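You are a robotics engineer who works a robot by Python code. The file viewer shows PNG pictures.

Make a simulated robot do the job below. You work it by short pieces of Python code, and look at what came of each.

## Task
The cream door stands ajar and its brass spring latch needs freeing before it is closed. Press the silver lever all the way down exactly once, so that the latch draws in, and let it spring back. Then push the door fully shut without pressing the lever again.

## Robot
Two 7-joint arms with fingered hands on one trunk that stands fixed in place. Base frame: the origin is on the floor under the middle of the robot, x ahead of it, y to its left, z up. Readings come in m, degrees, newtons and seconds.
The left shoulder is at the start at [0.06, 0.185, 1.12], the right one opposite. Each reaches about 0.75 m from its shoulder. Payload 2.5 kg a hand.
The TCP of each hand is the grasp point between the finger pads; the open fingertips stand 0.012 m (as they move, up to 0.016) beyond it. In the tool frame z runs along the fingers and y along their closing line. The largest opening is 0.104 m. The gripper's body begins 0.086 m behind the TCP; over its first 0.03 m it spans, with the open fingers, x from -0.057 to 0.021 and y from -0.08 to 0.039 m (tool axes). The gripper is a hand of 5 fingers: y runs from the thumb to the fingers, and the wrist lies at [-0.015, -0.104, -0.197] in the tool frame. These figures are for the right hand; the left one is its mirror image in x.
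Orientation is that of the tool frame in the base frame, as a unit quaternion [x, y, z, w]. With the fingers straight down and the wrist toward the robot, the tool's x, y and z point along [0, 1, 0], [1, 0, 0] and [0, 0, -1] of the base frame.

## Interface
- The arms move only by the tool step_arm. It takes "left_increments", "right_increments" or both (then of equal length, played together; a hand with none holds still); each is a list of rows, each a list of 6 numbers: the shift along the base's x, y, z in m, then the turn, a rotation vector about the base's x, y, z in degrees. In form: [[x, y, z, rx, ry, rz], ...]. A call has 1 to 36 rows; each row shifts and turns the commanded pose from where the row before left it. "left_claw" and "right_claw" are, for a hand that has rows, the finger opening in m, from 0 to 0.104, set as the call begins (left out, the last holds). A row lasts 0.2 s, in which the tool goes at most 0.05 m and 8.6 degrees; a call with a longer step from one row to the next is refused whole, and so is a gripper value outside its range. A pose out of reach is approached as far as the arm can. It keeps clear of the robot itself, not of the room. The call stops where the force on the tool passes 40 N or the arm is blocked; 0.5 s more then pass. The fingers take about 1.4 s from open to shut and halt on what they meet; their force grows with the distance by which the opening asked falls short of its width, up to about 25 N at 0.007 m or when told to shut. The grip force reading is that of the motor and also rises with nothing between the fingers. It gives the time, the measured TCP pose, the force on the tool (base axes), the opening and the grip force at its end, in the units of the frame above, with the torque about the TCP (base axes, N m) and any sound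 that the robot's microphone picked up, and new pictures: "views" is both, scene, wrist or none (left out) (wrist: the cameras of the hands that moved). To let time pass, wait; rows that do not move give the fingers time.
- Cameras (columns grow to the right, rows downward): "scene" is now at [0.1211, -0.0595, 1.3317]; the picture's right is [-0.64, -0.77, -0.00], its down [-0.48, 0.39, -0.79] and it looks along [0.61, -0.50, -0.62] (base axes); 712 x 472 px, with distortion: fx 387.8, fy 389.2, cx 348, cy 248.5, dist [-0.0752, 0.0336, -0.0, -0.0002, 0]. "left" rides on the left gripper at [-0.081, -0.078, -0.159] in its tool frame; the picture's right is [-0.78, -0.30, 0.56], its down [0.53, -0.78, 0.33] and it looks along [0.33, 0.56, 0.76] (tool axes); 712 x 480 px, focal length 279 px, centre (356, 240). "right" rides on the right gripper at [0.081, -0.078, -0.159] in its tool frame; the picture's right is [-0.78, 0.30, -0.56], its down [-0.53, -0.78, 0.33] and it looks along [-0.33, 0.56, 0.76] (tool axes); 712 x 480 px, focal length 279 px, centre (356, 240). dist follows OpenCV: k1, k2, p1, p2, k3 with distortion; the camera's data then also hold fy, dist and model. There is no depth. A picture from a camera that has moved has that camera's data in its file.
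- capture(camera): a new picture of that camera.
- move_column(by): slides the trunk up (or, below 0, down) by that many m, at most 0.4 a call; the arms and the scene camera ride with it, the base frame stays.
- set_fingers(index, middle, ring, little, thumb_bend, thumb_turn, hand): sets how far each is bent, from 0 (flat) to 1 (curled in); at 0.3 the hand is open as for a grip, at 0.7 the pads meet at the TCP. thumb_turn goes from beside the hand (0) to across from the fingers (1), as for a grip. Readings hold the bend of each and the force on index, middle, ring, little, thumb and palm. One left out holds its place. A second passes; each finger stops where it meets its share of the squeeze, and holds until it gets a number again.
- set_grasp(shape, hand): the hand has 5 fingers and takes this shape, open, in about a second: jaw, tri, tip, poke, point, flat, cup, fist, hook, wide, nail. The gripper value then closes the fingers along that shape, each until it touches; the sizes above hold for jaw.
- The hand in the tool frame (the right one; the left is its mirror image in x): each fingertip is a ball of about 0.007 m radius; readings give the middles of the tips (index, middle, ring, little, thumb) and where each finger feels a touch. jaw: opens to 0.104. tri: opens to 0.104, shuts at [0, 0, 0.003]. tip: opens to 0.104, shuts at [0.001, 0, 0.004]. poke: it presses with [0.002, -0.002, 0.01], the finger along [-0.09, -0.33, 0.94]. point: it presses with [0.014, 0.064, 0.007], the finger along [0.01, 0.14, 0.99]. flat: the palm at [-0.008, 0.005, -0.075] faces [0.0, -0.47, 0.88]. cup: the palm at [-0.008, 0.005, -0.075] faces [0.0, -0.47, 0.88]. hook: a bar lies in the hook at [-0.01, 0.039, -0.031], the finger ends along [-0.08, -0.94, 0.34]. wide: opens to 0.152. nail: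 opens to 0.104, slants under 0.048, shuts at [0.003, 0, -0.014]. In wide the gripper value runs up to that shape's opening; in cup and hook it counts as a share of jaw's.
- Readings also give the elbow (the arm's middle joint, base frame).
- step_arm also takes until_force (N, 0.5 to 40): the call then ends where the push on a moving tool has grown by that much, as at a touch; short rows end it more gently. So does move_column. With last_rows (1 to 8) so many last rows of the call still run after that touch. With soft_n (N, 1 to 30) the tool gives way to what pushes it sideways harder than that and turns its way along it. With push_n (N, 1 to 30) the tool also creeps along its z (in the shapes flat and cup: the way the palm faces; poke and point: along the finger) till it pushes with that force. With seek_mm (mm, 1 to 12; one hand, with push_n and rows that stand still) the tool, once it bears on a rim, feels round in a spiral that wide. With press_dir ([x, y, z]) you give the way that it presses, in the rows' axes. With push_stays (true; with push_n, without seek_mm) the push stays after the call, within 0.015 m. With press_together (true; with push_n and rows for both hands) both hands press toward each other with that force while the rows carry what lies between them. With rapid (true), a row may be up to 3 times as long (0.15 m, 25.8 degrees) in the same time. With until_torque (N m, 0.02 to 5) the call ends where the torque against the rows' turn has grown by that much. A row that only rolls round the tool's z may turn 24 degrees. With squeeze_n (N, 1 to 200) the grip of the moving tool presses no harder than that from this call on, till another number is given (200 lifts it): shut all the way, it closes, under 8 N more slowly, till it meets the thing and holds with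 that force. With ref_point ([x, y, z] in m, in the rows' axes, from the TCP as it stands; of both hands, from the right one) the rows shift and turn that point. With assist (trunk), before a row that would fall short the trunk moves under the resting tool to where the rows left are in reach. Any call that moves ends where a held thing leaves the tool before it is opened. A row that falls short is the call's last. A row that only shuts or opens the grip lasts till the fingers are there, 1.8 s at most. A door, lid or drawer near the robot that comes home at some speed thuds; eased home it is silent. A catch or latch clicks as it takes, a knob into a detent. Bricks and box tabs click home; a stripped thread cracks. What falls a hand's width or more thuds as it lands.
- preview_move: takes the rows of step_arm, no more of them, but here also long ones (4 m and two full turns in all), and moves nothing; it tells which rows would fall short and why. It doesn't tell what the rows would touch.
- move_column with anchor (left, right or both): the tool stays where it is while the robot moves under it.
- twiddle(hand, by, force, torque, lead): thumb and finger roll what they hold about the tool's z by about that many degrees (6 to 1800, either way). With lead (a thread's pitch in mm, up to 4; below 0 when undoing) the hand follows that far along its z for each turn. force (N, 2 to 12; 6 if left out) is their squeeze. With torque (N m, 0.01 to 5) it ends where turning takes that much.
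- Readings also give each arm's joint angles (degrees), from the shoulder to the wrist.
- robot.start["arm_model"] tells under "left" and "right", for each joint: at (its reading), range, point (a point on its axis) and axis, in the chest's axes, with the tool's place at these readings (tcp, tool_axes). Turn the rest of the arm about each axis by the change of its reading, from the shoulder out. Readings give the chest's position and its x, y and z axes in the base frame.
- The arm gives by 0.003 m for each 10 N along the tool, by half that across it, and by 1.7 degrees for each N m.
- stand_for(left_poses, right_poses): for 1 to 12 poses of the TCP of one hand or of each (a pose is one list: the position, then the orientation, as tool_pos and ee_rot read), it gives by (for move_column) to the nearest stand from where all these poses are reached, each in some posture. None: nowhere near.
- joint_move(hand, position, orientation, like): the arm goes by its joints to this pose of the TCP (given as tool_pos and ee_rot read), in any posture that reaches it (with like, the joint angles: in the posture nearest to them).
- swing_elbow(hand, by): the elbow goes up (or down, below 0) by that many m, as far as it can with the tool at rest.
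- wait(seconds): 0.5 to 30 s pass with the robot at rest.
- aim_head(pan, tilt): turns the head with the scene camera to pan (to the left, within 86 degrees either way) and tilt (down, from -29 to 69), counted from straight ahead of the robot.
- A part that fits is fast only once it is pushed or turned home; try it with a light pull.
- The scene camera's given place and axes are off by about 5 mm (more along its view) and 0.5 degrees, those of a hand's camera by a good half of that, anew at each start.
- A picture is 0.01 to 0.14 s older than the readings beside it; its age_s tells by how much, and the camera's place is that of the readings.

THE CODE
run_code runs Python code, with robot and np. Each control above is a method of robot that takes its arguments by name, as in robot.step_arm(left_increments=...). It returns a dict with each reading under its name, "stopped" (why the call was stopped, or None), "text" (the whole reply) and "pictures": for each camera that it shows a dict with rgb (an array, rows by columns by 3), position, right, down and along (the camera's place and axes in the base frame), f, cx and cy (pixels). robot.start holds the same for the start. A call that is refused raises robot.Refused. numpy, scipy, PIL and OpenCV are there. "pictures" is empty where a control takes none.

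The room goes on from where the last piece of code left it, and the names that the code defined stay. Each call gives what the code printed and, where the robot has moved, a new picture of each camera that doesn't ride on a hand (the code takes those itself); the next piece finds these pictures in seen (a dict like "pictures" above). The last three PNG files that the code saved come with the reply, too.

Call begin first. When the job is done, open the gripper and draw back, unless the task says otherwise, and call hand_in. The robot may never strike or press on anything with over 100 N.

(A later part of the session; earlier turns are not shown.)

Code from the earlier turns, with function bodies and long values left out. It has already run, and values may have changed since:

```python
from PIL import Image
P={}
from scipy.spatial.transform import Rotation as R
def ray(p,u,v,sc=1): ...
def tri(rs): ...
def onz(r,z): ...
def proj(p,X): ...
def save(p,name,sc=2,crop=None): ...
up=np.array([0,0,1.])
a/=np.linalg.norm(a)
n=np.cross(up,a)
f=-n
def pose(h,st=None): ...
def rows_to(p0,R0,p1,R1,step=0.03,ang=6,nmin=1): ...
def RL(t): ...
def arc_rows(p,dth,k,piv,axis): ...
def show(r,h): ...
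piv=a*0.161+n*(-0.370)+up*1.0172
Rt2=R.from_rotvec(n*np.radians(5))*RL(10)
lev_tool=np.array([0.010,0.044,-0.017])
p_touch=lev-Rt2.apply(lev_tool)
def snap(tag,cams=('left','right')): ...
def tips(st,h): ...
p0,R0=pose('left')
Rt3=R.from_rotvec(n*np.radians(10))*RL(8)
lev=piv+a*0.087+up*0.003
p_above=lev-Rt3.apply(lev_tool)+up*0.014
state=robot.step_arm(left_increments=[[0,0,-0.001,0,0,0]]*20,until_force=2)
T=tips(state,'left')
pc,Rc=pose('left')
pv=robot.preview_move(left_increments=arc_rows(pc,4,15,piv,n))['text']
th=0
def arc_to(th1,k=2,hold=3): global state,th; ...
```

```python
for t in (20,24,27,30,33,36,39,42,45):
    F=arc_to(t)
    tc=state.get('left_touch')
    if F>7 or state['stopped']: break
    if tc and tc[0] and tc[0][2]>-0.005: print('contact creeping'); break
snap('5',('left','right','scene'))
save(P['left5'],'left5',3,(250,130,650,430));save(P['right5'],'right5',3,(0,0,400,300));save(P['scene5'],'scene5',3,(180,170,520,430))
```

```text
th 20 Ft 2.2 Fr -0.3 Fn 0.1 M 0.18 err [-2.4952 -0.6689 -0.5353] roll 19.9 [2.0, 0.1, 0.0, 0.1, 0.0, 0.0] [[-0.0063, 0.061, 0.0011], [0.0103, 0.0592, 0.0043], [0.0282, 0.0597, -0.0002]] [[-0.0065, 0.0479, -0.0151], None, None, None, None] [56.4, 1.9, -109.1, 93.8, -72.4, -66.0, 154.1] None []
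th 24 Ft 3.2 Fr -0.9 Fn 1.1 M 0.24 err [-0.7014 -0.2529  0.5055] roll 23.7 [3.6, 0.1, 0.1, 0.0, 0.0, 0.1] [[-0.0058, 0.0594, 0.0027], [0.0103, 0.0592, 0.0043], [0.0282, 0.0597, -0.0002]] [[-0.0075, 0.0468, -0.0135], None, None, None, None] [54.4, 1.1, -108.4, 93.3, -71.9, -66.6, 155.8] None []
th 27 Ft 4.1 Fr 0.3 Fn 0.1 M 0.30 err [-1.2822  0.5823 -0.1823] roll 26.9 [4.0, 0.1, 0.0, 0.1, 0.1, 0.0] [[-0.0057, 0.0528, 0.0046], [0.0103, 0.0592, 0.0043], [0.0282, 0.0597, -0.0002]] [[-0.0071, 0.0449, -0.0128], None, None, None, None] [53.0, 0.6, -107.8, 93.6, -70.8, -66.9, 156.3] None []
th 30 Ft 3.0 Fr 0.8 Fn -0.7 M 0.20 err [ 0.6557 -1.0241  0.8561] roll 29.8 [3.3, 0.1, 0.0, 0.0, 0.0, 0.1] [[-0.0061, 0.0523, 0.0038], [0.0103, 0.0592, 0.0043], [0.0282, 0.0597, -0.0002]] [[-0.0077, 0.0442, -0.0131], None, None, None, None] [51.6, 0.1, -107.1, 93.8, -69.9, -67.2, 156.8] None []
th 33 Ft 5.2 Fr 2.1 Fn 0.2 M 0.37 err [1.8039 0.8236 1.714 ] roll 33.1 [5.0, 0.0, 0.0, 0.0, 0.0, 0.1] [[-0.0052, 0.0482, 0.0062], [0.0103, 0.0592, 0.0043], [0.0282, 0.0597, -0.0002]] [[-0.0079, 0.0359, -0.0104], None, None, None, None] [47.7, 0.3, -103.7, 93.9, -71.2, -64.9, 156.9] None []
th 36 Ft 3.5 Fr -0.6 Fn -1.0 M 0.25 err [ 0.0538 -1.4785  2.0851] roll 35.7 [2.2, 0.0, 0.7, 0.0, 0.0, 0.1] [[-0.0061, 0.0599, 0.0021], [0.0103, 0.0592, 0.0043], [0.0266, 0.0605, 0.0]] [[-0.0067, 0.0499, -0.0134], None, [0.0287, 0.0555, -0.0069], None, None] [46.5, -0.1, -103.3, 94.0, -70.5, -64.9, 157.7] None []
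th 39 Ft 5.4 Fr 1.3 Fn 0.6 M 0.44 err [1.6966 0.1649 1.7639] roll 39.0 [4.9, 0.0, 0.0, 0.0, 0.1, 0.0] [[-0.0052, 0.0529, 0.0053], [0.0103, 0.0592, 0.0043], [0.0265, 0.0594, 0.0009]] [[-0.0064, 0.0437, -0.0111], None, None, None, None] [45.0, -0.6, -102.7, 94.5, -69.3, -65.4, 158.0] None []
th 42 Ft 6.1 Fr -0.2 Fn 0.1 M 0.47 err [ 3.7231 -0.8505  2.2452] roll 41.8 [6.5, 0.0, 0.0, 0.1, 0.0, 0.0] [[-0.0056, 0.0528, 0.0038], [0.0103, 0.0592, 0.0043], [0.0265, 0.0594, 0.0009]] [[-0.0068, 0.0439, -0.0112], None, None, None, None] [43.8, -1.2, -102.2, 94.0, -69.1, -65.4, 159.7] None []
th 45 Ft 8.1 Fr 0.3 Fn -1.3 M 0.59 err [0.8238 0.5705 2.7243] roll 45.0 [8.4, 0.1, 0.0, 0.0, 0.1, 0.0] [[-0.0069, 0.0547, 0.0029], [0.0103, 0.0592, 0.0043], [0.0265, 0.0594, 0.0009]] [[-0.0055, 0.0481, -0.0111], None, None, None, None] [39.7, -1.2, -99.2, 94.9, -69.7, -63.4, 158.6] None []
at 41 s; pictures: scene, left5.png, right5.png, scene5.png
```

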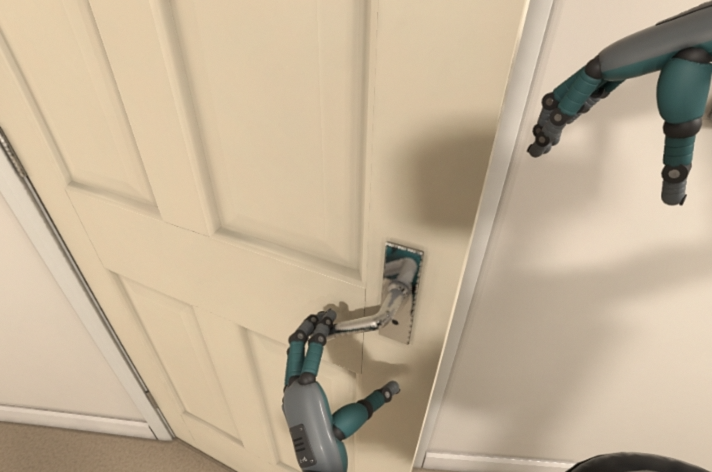

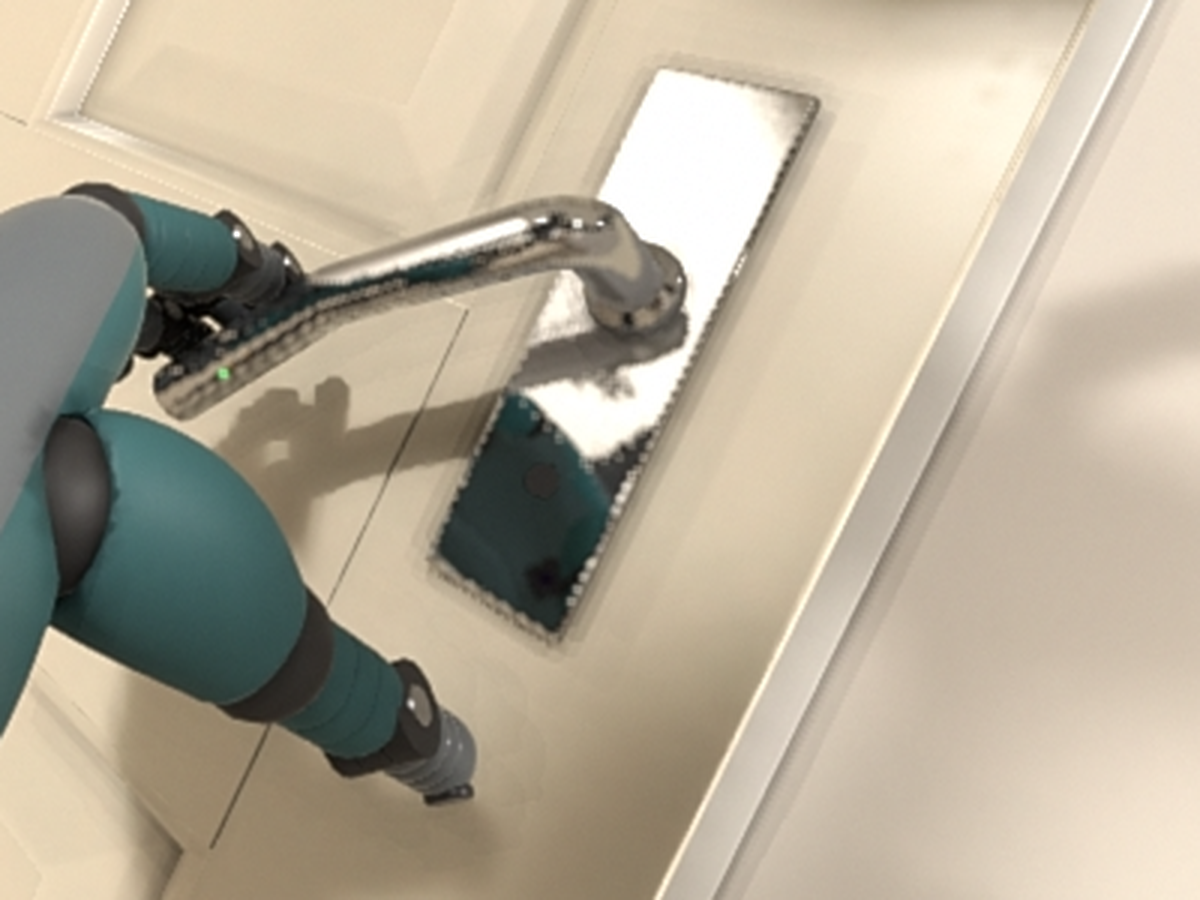

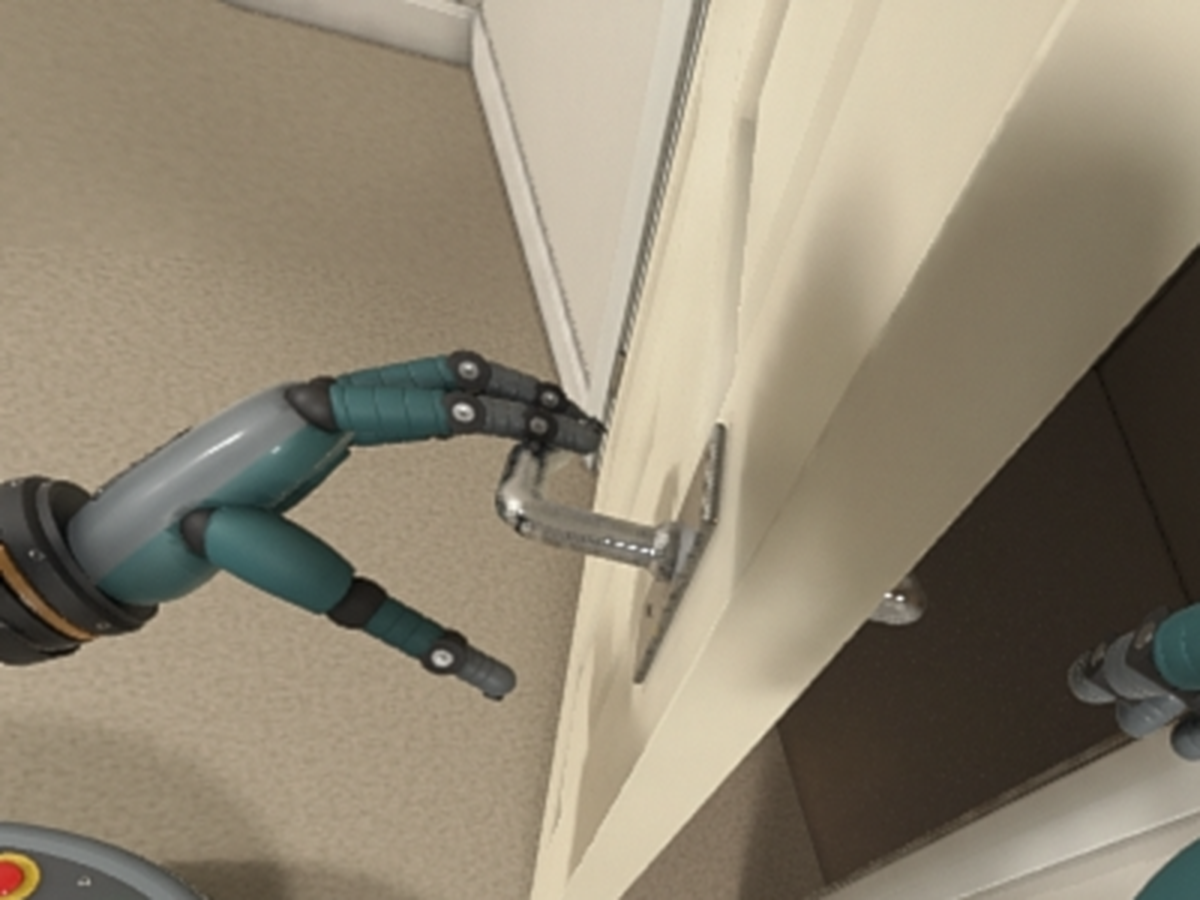

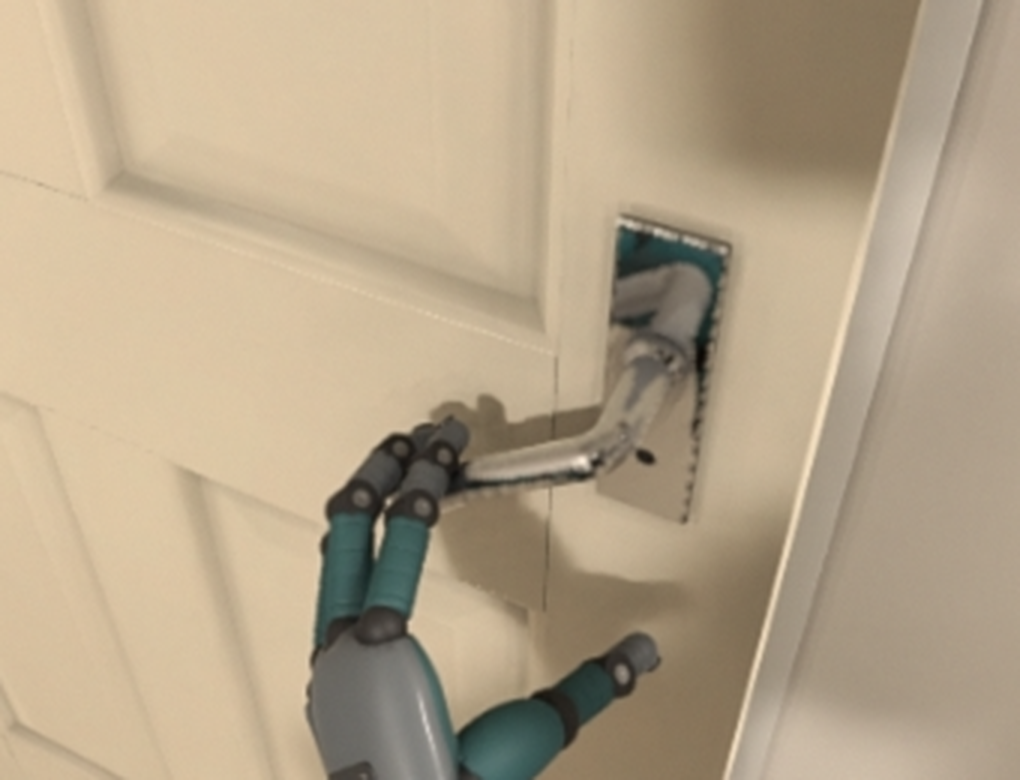

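```python
ims=[P['scene5']['rgb']]
for t in (47,49,51):
    F=arc_to(t)
    ims.append(robot.capture(camera='scene')['pictures']['scene']['rgb'])
    tc=state.get('left_touch')
    if F>13 or state['stopped']: break
    if tc and tc[0] and tc[0][2]>-0.004: print('contact creeping'); break
W=[np.array(Image.fromarray(i[290:360,300:420]).resize((720,420),Image.LANCZOS)) for i in ims]
while len(W)<4: W.append(W[0]*0)
Image.fromarray(np.vstack([np.hstack(W[:2]),np.hstack(W[2:])])).save('cmp.png')
snap('6',('left',));save(P['left6'],'left6',3,(250,130,650,430))
```

```text
th 47 Ft 12.4 Fr -1.0 Fn -0.2 M 0.97 err [1.2941 1.3359 2.5961] roll 46.9 [10.6, 0.0, 1.1, 0.0, 0.0, 0.1] [[-0.0071, 0.057, 0.0035], [0.0103, 0.0592, 0.0043], [0.0266, 0.0596, -0.0007]] [[-0.0075, 0.0491, -0.0123], None, [0.0283, 0.0551, -0.0065], None, None] [37.4, -1.2, -97.4, 95.1, -70.3, -62.1, 158.3] None []
th 49 Ft 15.0 Fr -1.4 Fn -1.0 M 1.23 err [3.9903 1.7139 6.2751] roll 48.3 [11.5, 0.0, 3.4, 0.1, 0.1, 0.0] [[-0.0062, 0.0568, 0.0031], [0.0103, 0.0592, 0.0043], [0.0281, 0.0607, 0.0004]] [[-0.0062, 0.0487, -0.0119], None, [0.0291, 0.0557, -0.0058], None, None] [33.9, -1.6, -94.2, 95.2, -71.7, -59.7, 157.1] None []
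at 44 s; pictures: scene, cmp.png, left6.png
```

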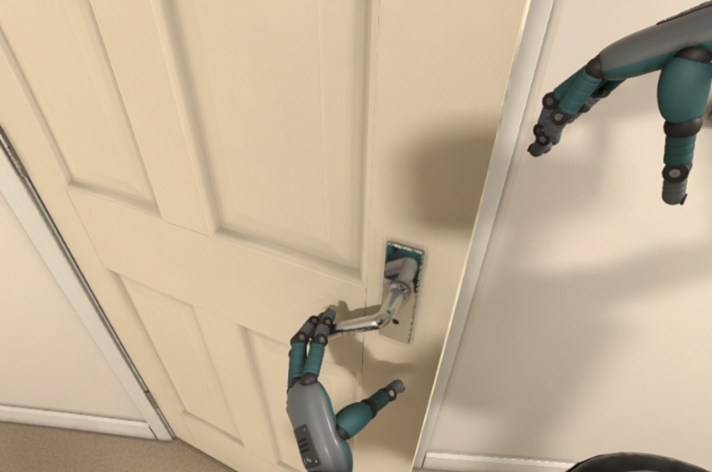

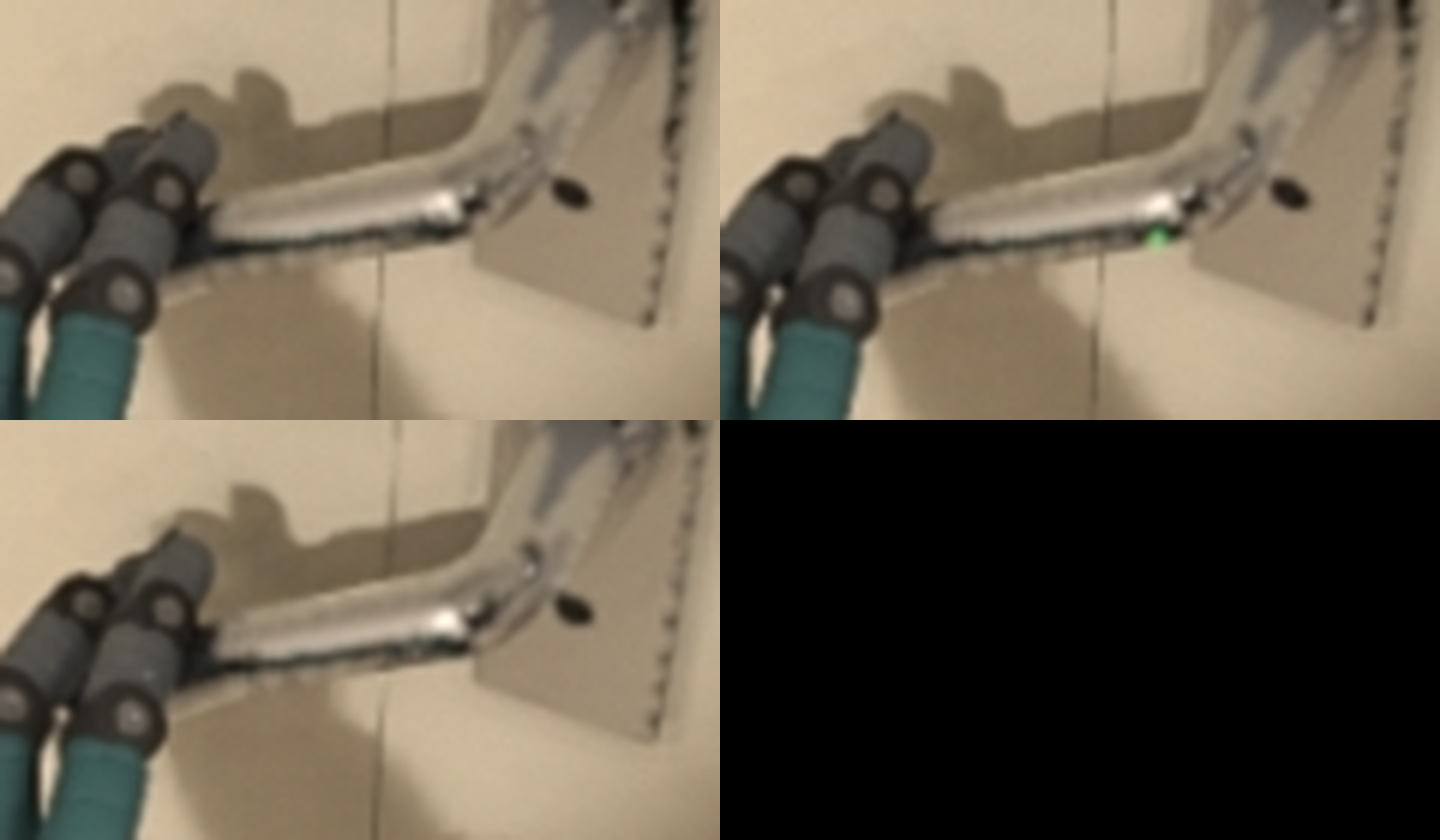

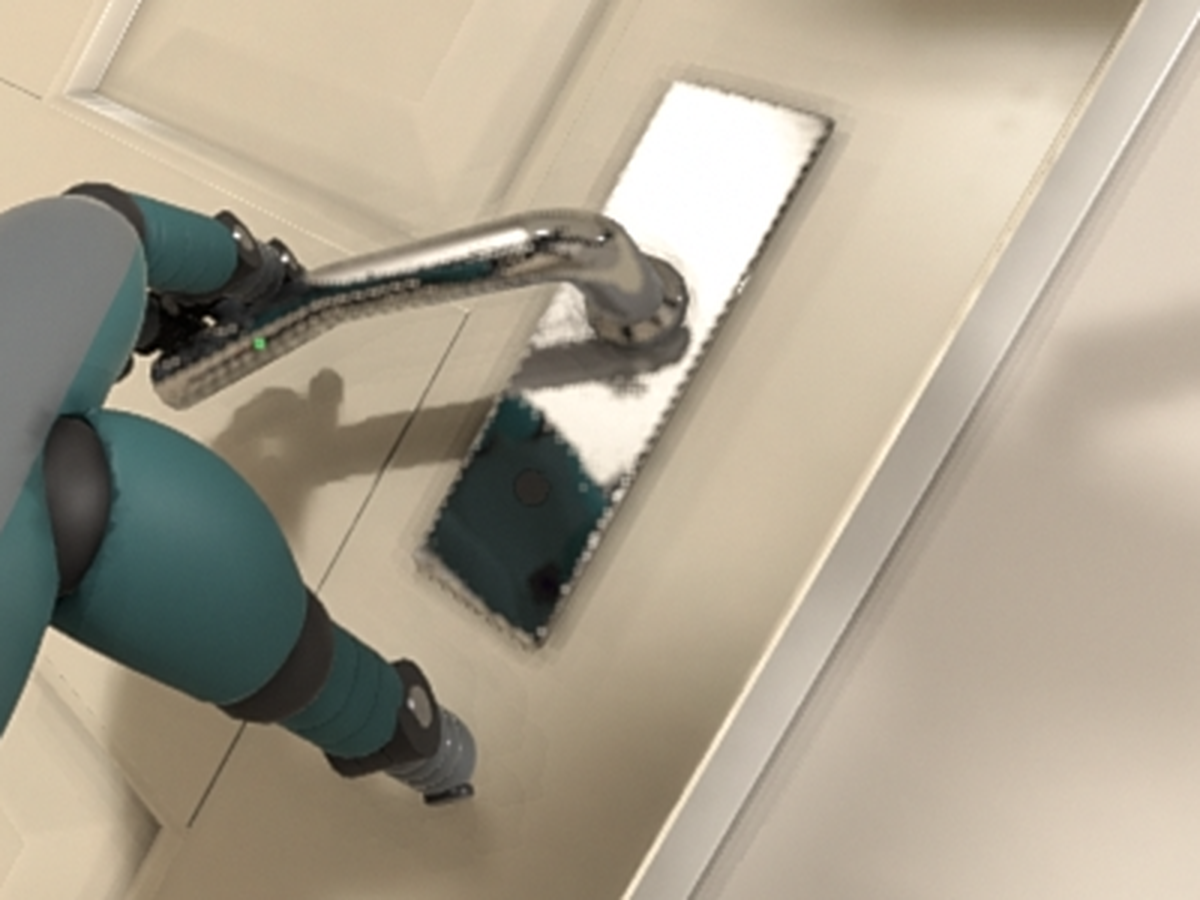

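```python
pcur=piv+R.from_rotvec(n*np.radians(th)).apply(pc-piv)
rows=arc_rows(pcur,-th/10,10,piv,n)+[[0,0,0.005,0,0,0]]*4
pv=robot.preview_move(left_increments=rows)['text'];print(pv)
if 'every row' in pv:
    state=robot.step_arm(left_increments=rows); th=0
print(state['text'])
snap('7',('left','right','scene'))
save(P['left7'],'left7',3,(250,130,650,430));save(P['right7'],'right7',3,(0,0,400,300));save(P['scene7'],'scene7',3,(180,170,520,430))
```

```text
every row is in reach
left fingertips at the last pose, as now bent (base frame): [[0.384, -0.247, 1.059], [0.4, -0.241, 1.057], [0.414, -0.23, 1.057], [0.418, -0.206, 1.053], [0.364, -0.238, 0.945]]
time_s: 47.1
left_tool_pos: [0.3752, -0.2384, 1.0027]
left_ee_rot: [0.719, 0.226, 0.085, 0.652]
left_contact_force: [0.7, 0.8, -0.3]
left_torque: [-0.01, 0.0, 0.02]
left_grip_width: 0.1012
left_grasp_force: 0.1
left_shape: jaw
left_bend: [0.31, 0.3, 0.3, 0.3, 0.3, 0.97]
left_finger forces: [0.0, 0.0, 0.0, 0.0, 0.0, 0.1]
left_fingertips: [[-0.0057, 0.0582, 0.0031], [0.0103, 0.0592, 0.0043], [0.0282, 0.059, 0.0012], [0.0423, 0.0574, -0.019], [0.0003, -0.0597, 0.0017]]
left_joint angles: [54.6, 8.5, -96.1, 97.5, -84.3, -47.7, 141.8]
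left_elbow: [0.2781, 0.2077, 0.9627]
right_tool_pos: [0.2207, -0.4369, 1.1762]
right_ee_rot: [0.707, 0.707, 0.001, -0.001]
right_contact_force: [-0.1, -0.4, 0.3]
right_torque: [0.0, 0.0, 0.01]
right_grip_width: 0.1039
right_grasp_force: 0.1
right_shape: jaw
right_bend: [0.3, 0.3, 0.3, 0.3, 0.3, 0.97]
right_finger forces: [0.0, 0.1, 0.1, 0.0, 0.0, 0.1]
right_fingertips: [[0.0063, 0.0577, 0.0033], [-0.0105, 0.0596, 0.0042], [-0.0283, 0.0586, 0.0001], [-0.0431, 0.0574, -0.0194], [-0.0002, -0.0593, 0.0021]]
right_joint angles: [64.9, 125.6, -22.6, 99.2, 122.2, -94.1, -5.3]
right_elbow: [-0.0674, -0.4086, 1.2011]
left joints allow a turn about the tool's z of: [180.0, -70.0]
trunk travel left (down, up): [-0.674, 0.176]
chest position: [0.0033, -0.0025, 1.1201]
chest axes: [[1.0, 0.0, -0.0018], [0.0, 1.0, 0.0024], [0.0018, -0.0024, 1.0]]
head pan, tilt: [-39.5, 38.0]
heard: thud
at 47 s; pictures: scene, left7.png, right7.png, scene7.png
```

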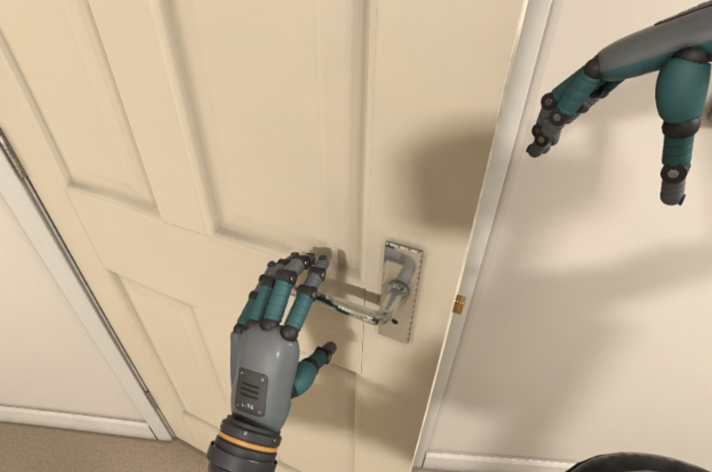

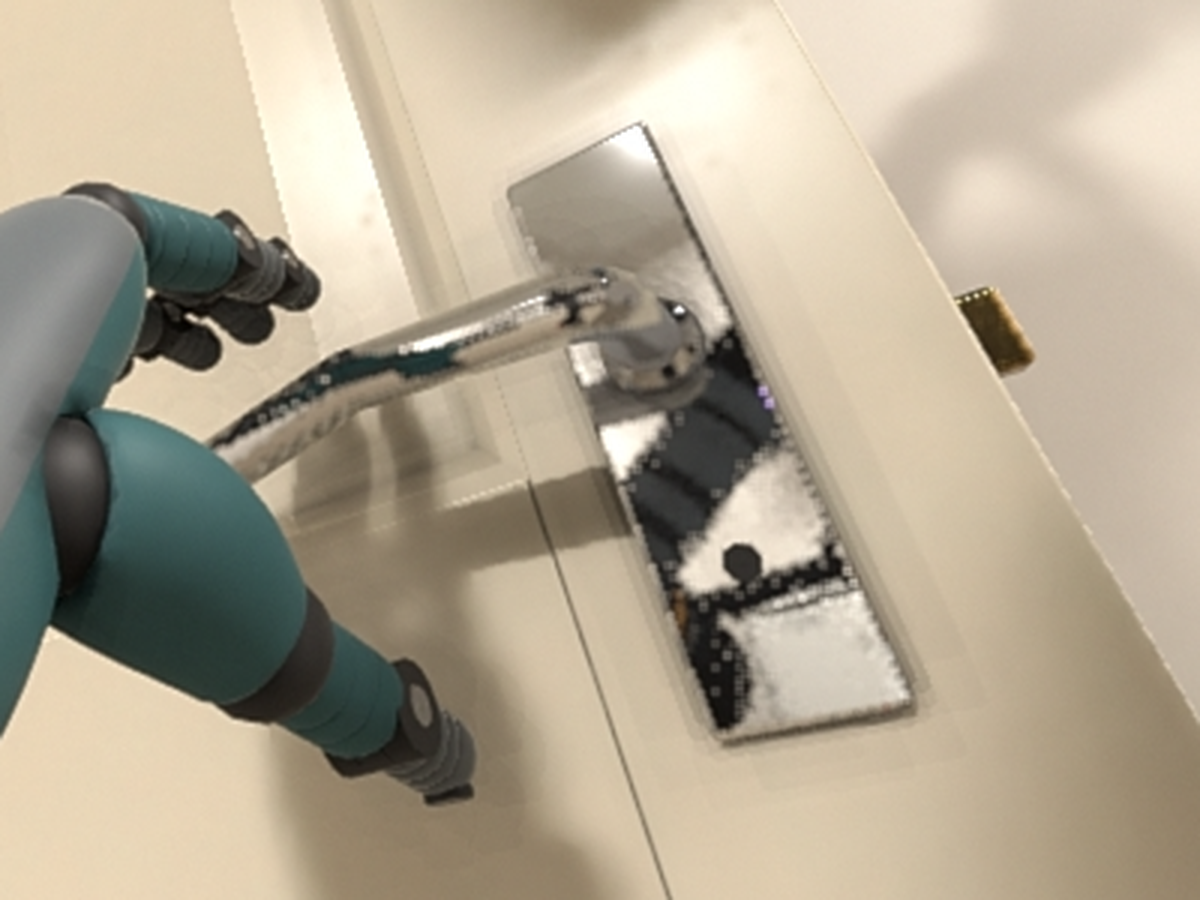

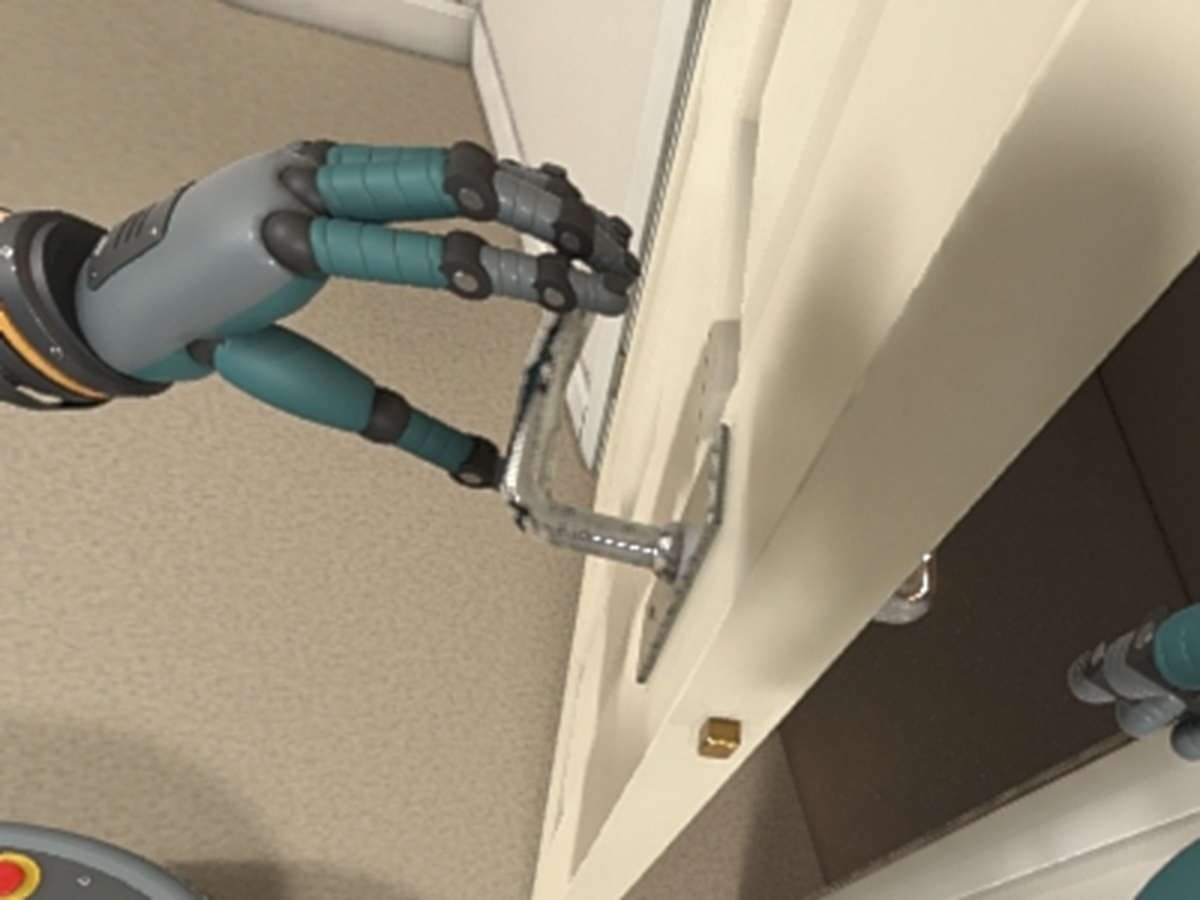

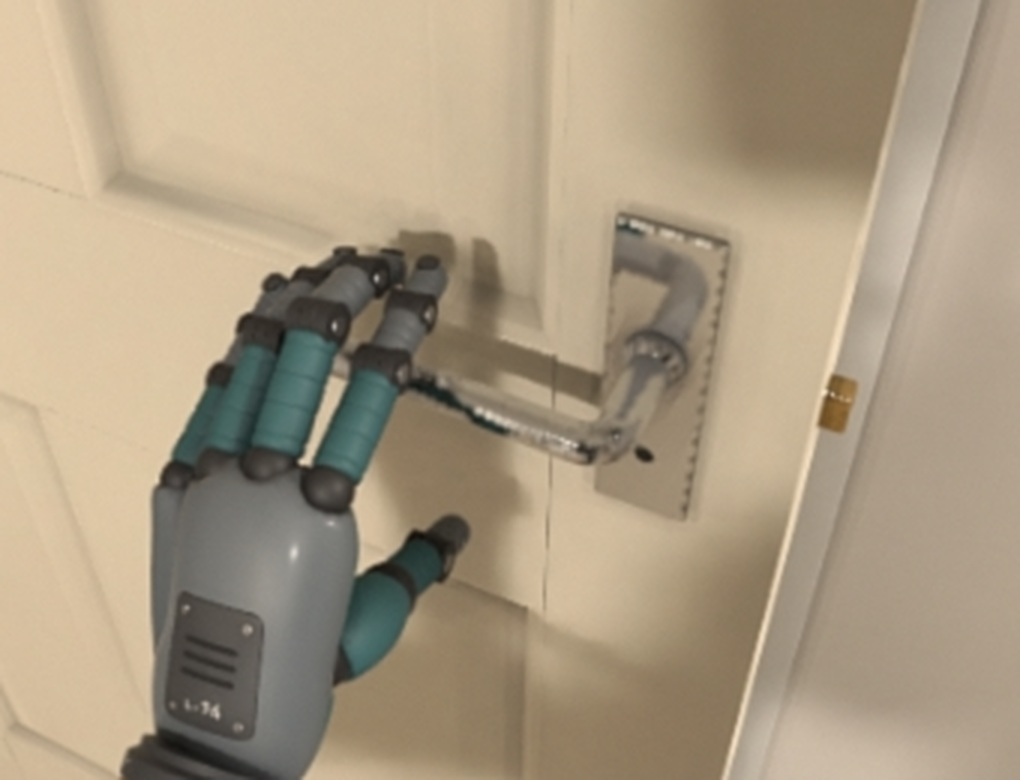

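```python
state=robot.step_arm(left_increments=[list(map(float,np.r_[n*0.0125,0,0,0]))]*6); show(state,'left')
H=np.array([0.972,0.005,0])
def door(phi):
    ang=np.radians(45-phi); ad=np.array([np.cos(ang),np.sin(ang),0]); return ad,np.cross(up,ad)
def RT(fwd,t):
    t=np.radians(t); z=fwd*np.cos(t)-up*np.sin(t); y=up*np.cos(t)+fwd*np.sin(t)
    return R.from_matrix(np.stack([np.cross(y,z),y,z],1))
p0,R0=pose('left')
for t in (15,25):
  for z in (1.14,1.18):
    ad,nd=door(18.5)
    pA=H-ad*0.715+nd*0.05+up*z; RA=RT(f,t)
    rows=rows_to(p0,R0,pA,RA,step=0.04)
    k0=len(rows);pp=pA
    for phi in (18.5,16,14,12,10,8,6,4):
        ad,nd=door(phi); q=H-ad*0.715-nd*0.01+up*z
        rows.append(list(map(float,np.r_[q-pp,0,0,0])));pp=q
    print(t,z,k0,robot.preview_move(left_increments=rows)['text'])
snap('8',('scene',))
Image.fromarray(np.hstack([np.array(Image.fromarray(P[k]['rgb'][220:370,260:490]).resize((690,450),Image.LANCZOS)) for k in ('scene0','scene8')])).save('cmp.png')
```

```text
t 48.8 stopped None | pos [0.3432, -0.173, 1.0005] q [0.718, 0.226, 0.084, 0.653] F [0.5, 1.2, 0.0] T [0.0, 0.02, 0.0] ff [0.0, 0.0, 0.0, 0.1, 0.1, 0.0] J [53.1, 22.6, -99.1, 114.2, -86.1, -50.4, 138.2] elb [0.2624, 0.2706, 0.9605] []
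15 1.14 5 left hand would fall short: row 10, 11, 12, 13 (row 10: the arm would meet the robot's body; short by 0.027 m and 0.0 degrees; no clear posture reaches the last pose from here; with assist the robot looks for a place from which the rows are in reach)
left fingertips at the last pose, as now bent (base frame): [[0.441, -0.49, 1.197], [0.457, -0.483, 1.198], [0.471, -0.473, 1.199], [0.475, -0.449, 1.202], [0.432, -0.459, 1.083]]
15 1.18 6 left hand would fall short: row 11, 12, 13, 14 (row 11: the arm would meet the robot's body; short by 0.025 m and 0.0 degrees; no clear posture reaches the last pose from here; with assist the robot looks for a place from which the rows are in reach)
left fingertips at the last pose, as now bent (base frame): [[0.441, -0.489, 1.237], [0.457, -0.483, 1.238], [0.471, -0.473, 1.239], [0.475, -0.448, 1.242], [0.432, -0.458, 1.123]]
25 1.14 5 left hand would fall short: row 10, 11, 12, 13 (row 10: the arm would meet the robot's body; short by 0.02 m and 0.0 degrees; no clear posture reaches the last pose from here; with assist the robot looks for a place from which the rows are in reach)
left fingertips at the last pose, as now bent (base frame): [[0.445, -0.498, 1.193], [0.461, -0.492, 1.194], [0.475, -0.482, 1.195], [0.48, -0.458, 1.202], [0.428, -0.45, 1.087]]
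25 1.18 6 left hand would fall short: row 11, 12, 13, 14 (row 11: the arm would meet the robot's body; short by 0.021 m and 0.0 degrees; no clear posture reaches the last pose from here; with assist the robot looks for a place from which the rows are in reach)
left fingertips at the last pose, as now bent (base frame): [[0.445, -0.498, 1.233], [0.461, -0.491, 1.234], [0.475, -0.481, 1.235], [0.48, -0.458, 1.241], [0.428, -0.449, 1.127]]
at 49 s; pictures: scene, cmp.png
```

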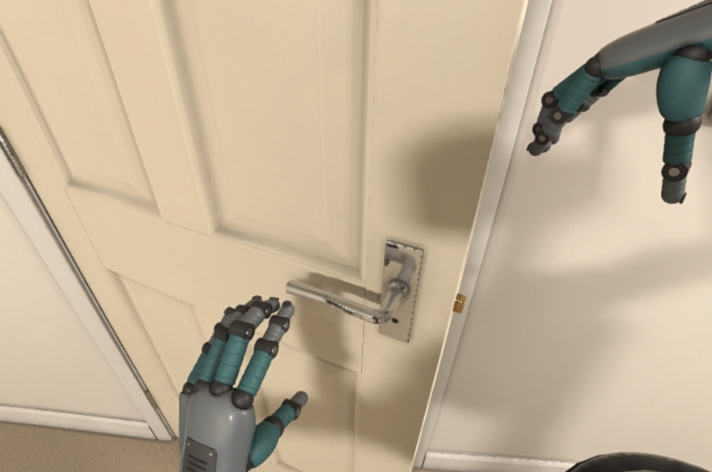

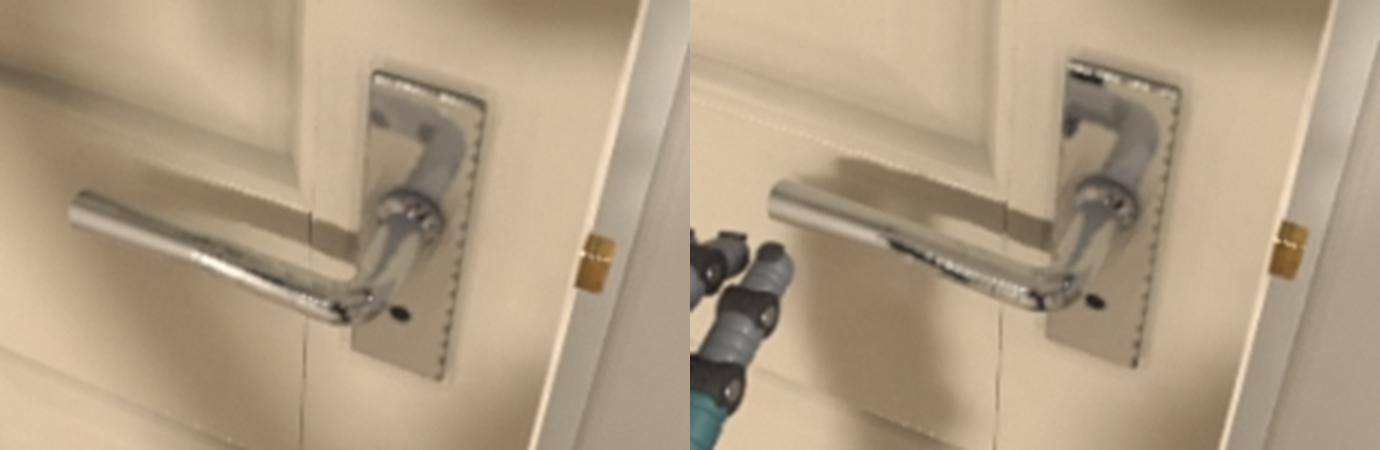

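```python
p0,R0=pose('left')
ad,nd=door(18.5)
RA=RT(f,35)
pUp=np.array([p0[0]+0.005,p0[1]-0.01,1.15])
pA=H-ad*0.715+nd*0.045+up*1.16
rows=rows_to(p0,R0,pUp,RA,step=0.025)
rowsB=rows_to(pUp,RA,pA,RA,step=0.02)
pv=robot.preview_move(left_increments=rows+rowsB)['text'];print(pv)
if 'every row' in pv:
    state=robot.step_arm(left_increments=rows); show(state,'left')
    state=robot.set_grasp(shape='fist',hand='left'); show(state,'left')
    state=robot.step_arm(left_increments=rowsB,until_force=4); show(state,'left')
print(state['left_fingertips'])
snap('9',('left','right'))
save(P['left9'],'left9',1.5);save(P['right9'],'right9',1.5)
```

```text
every row is in reach
left fingertips at the last pose, as now bent (base frame): [[0.322, -0.308, 1.208], [0.338, -0.302, 1.208], [0.352, -0.292, 1.209], [0.358, -0.27, 1.219], [0.297, -0.244, 1.112]]
t 50.4 stopped None | pos [0.3473, -0.1853, 1.1519] q [0.865, 0.199, 0.104, 0.448] F [0.0, 0.7, -0.2] T [0.03, -0.01, 0.0] ff [0.1, 0.0, 0.0, 0.0, 0.1, 0.1] J [108.5, 23.5, -91.6, 128.1, 7.2, -40.4, 101.1] elb [0.2999, 0.2722, 1.2012] []
t 52.0 stopped None | pos [0.3474, -0.1849, 1.1519] q [0.864, 0.201, 0.105, 0.449] F [-0.2, 0.8, 0.4] T [0.02, -0.01, -0.04] ff [0.0, 0.1, 0.0, 0.0, 0.0, 0.1] J [108.4, 23.5, -91.5, 128.2, 7.1, -40.6, 101.2] elb [0.2999, 0.2722, 1.2012] []
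t 56.3 stopped None | pos [0.3095, -0.2765, 1.1614] q [0.865, 0.201, 0.105, 0.448] F [-0.9, 1.0, 0.1] T [0.0, -0.01, -0.02] ff [0.0, 0.1, 0.0, 0.0, 0.0, 0.1] J [112.4, 1.4, -88.8, 116.6, 11.5, -51.0, 102.3] elb [0.3086, 0.1703, 1.2204] []
[[-0.0059, -0.0058, -0.0575], [0.0099, -0.0075, -0.0576], [0.0247, -0.0098, -0.063], [0.0369, -0.0099, -0.0672], [-0.0197, 0.0181, -0.0185]]
at 56 s; pictures: scene, left9.png, right9.png
```

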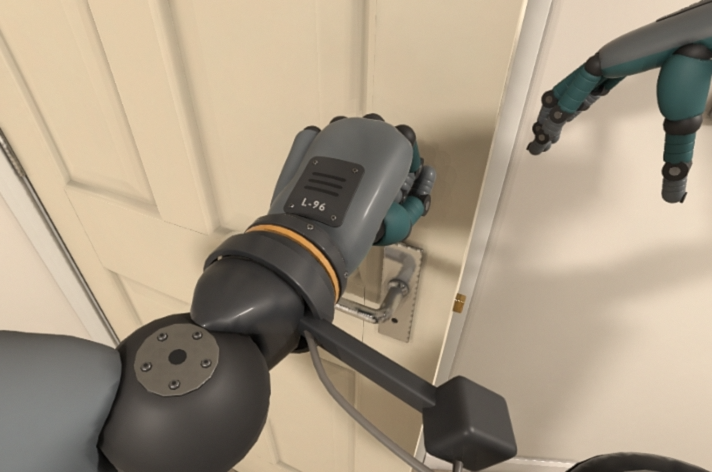

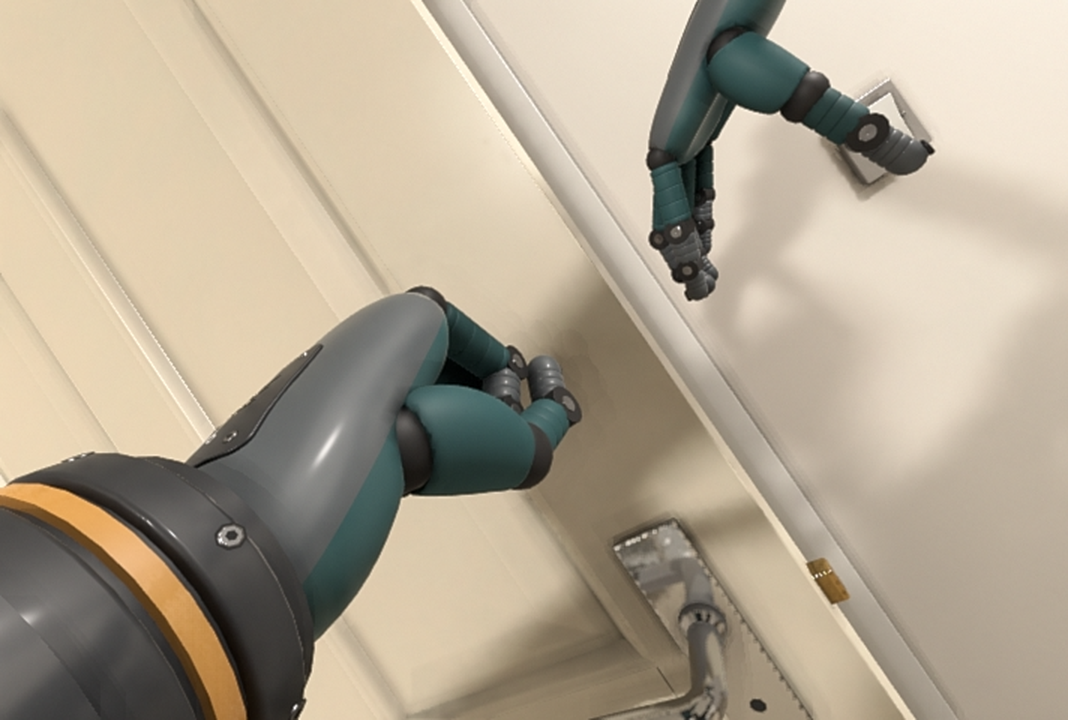

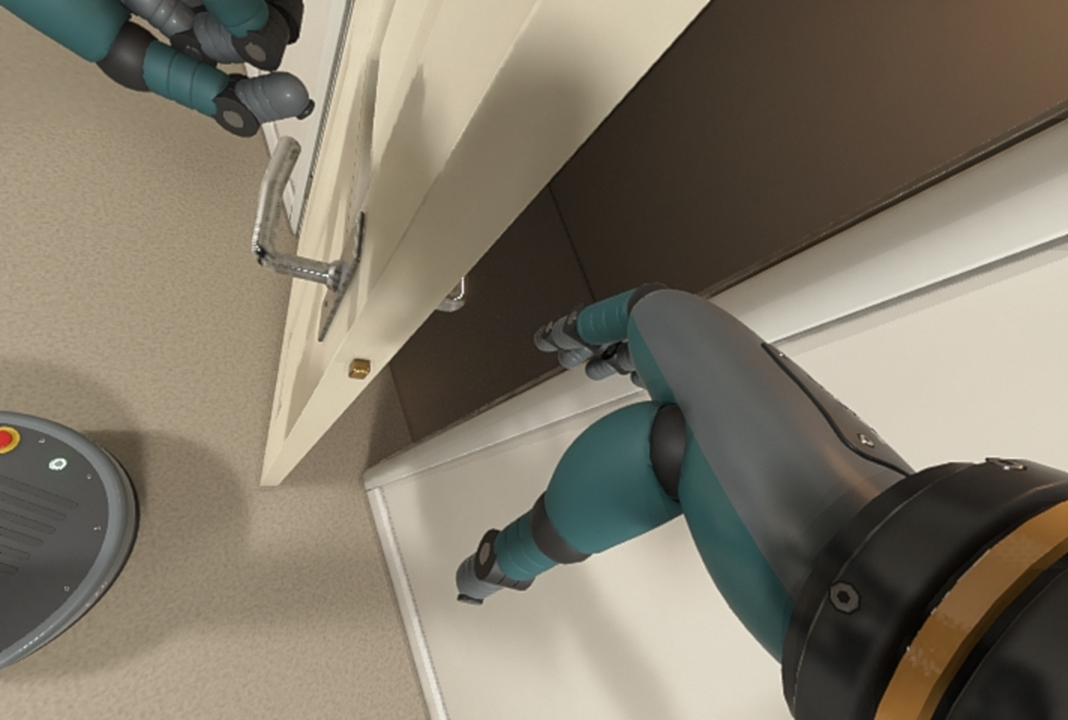

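```python
p0,R0=pose('left')
ad,nd=door(18.5); q0=H-ad*0.712+nd*0.008+up*1.16
rows=rows_to(p0,R0,q0,R0,step=0.008);pp=q0
for phi in np.linspace(18.5,11.5,27)[1:]:
    ad,nd=door(phi); q=H-ad*0.712+nd*0.003+up*1.16
    rows.append(list(map(float,np.r_[q-pp,0,0,0])));pp=q
pv=robot.preview_move(left_increments=rows)['text'];print(len(rows),pv)
if 'every row' in pv:
    state=robot.step_arm(left_increments=rows,until_force=12); show(state,'left'); print([l for l in state['text'].split('\n') if 'heard' in l])
    snap('10',('left','right'))
    save(P['left10'],'left10',1.5);save(P['right10'],'right10',1.5)
```

```text
31 every row is in reach
left fingertips at the last pose, as now bent (base frame): [[0.351, -0.339, 1.189], [0.365, -0.332, 1.188], [0.376, -0.32, 1.188], [0.385, -0.312, 1.191], [0.358, -0.386, 1.186]]
t 64.3 stopped None | pos [0.3781, -0.3824, 1.1621] q [0.864, 0.202, 0.105, 0.449] F [0.5, -0.2, -0.9] T [-0.05, -0.01, 0.0] ff [0.0, 0.0, 0.1, 0.0, 0.1, 0.0] J [108.9, -18.0, -91.4, 78.4, 9.8, -32.3, 99.6] elb [0.2963, 0.0827, 1.2007] []
[]
at 64 s; pictures: scene, left10.png, right10.png
```

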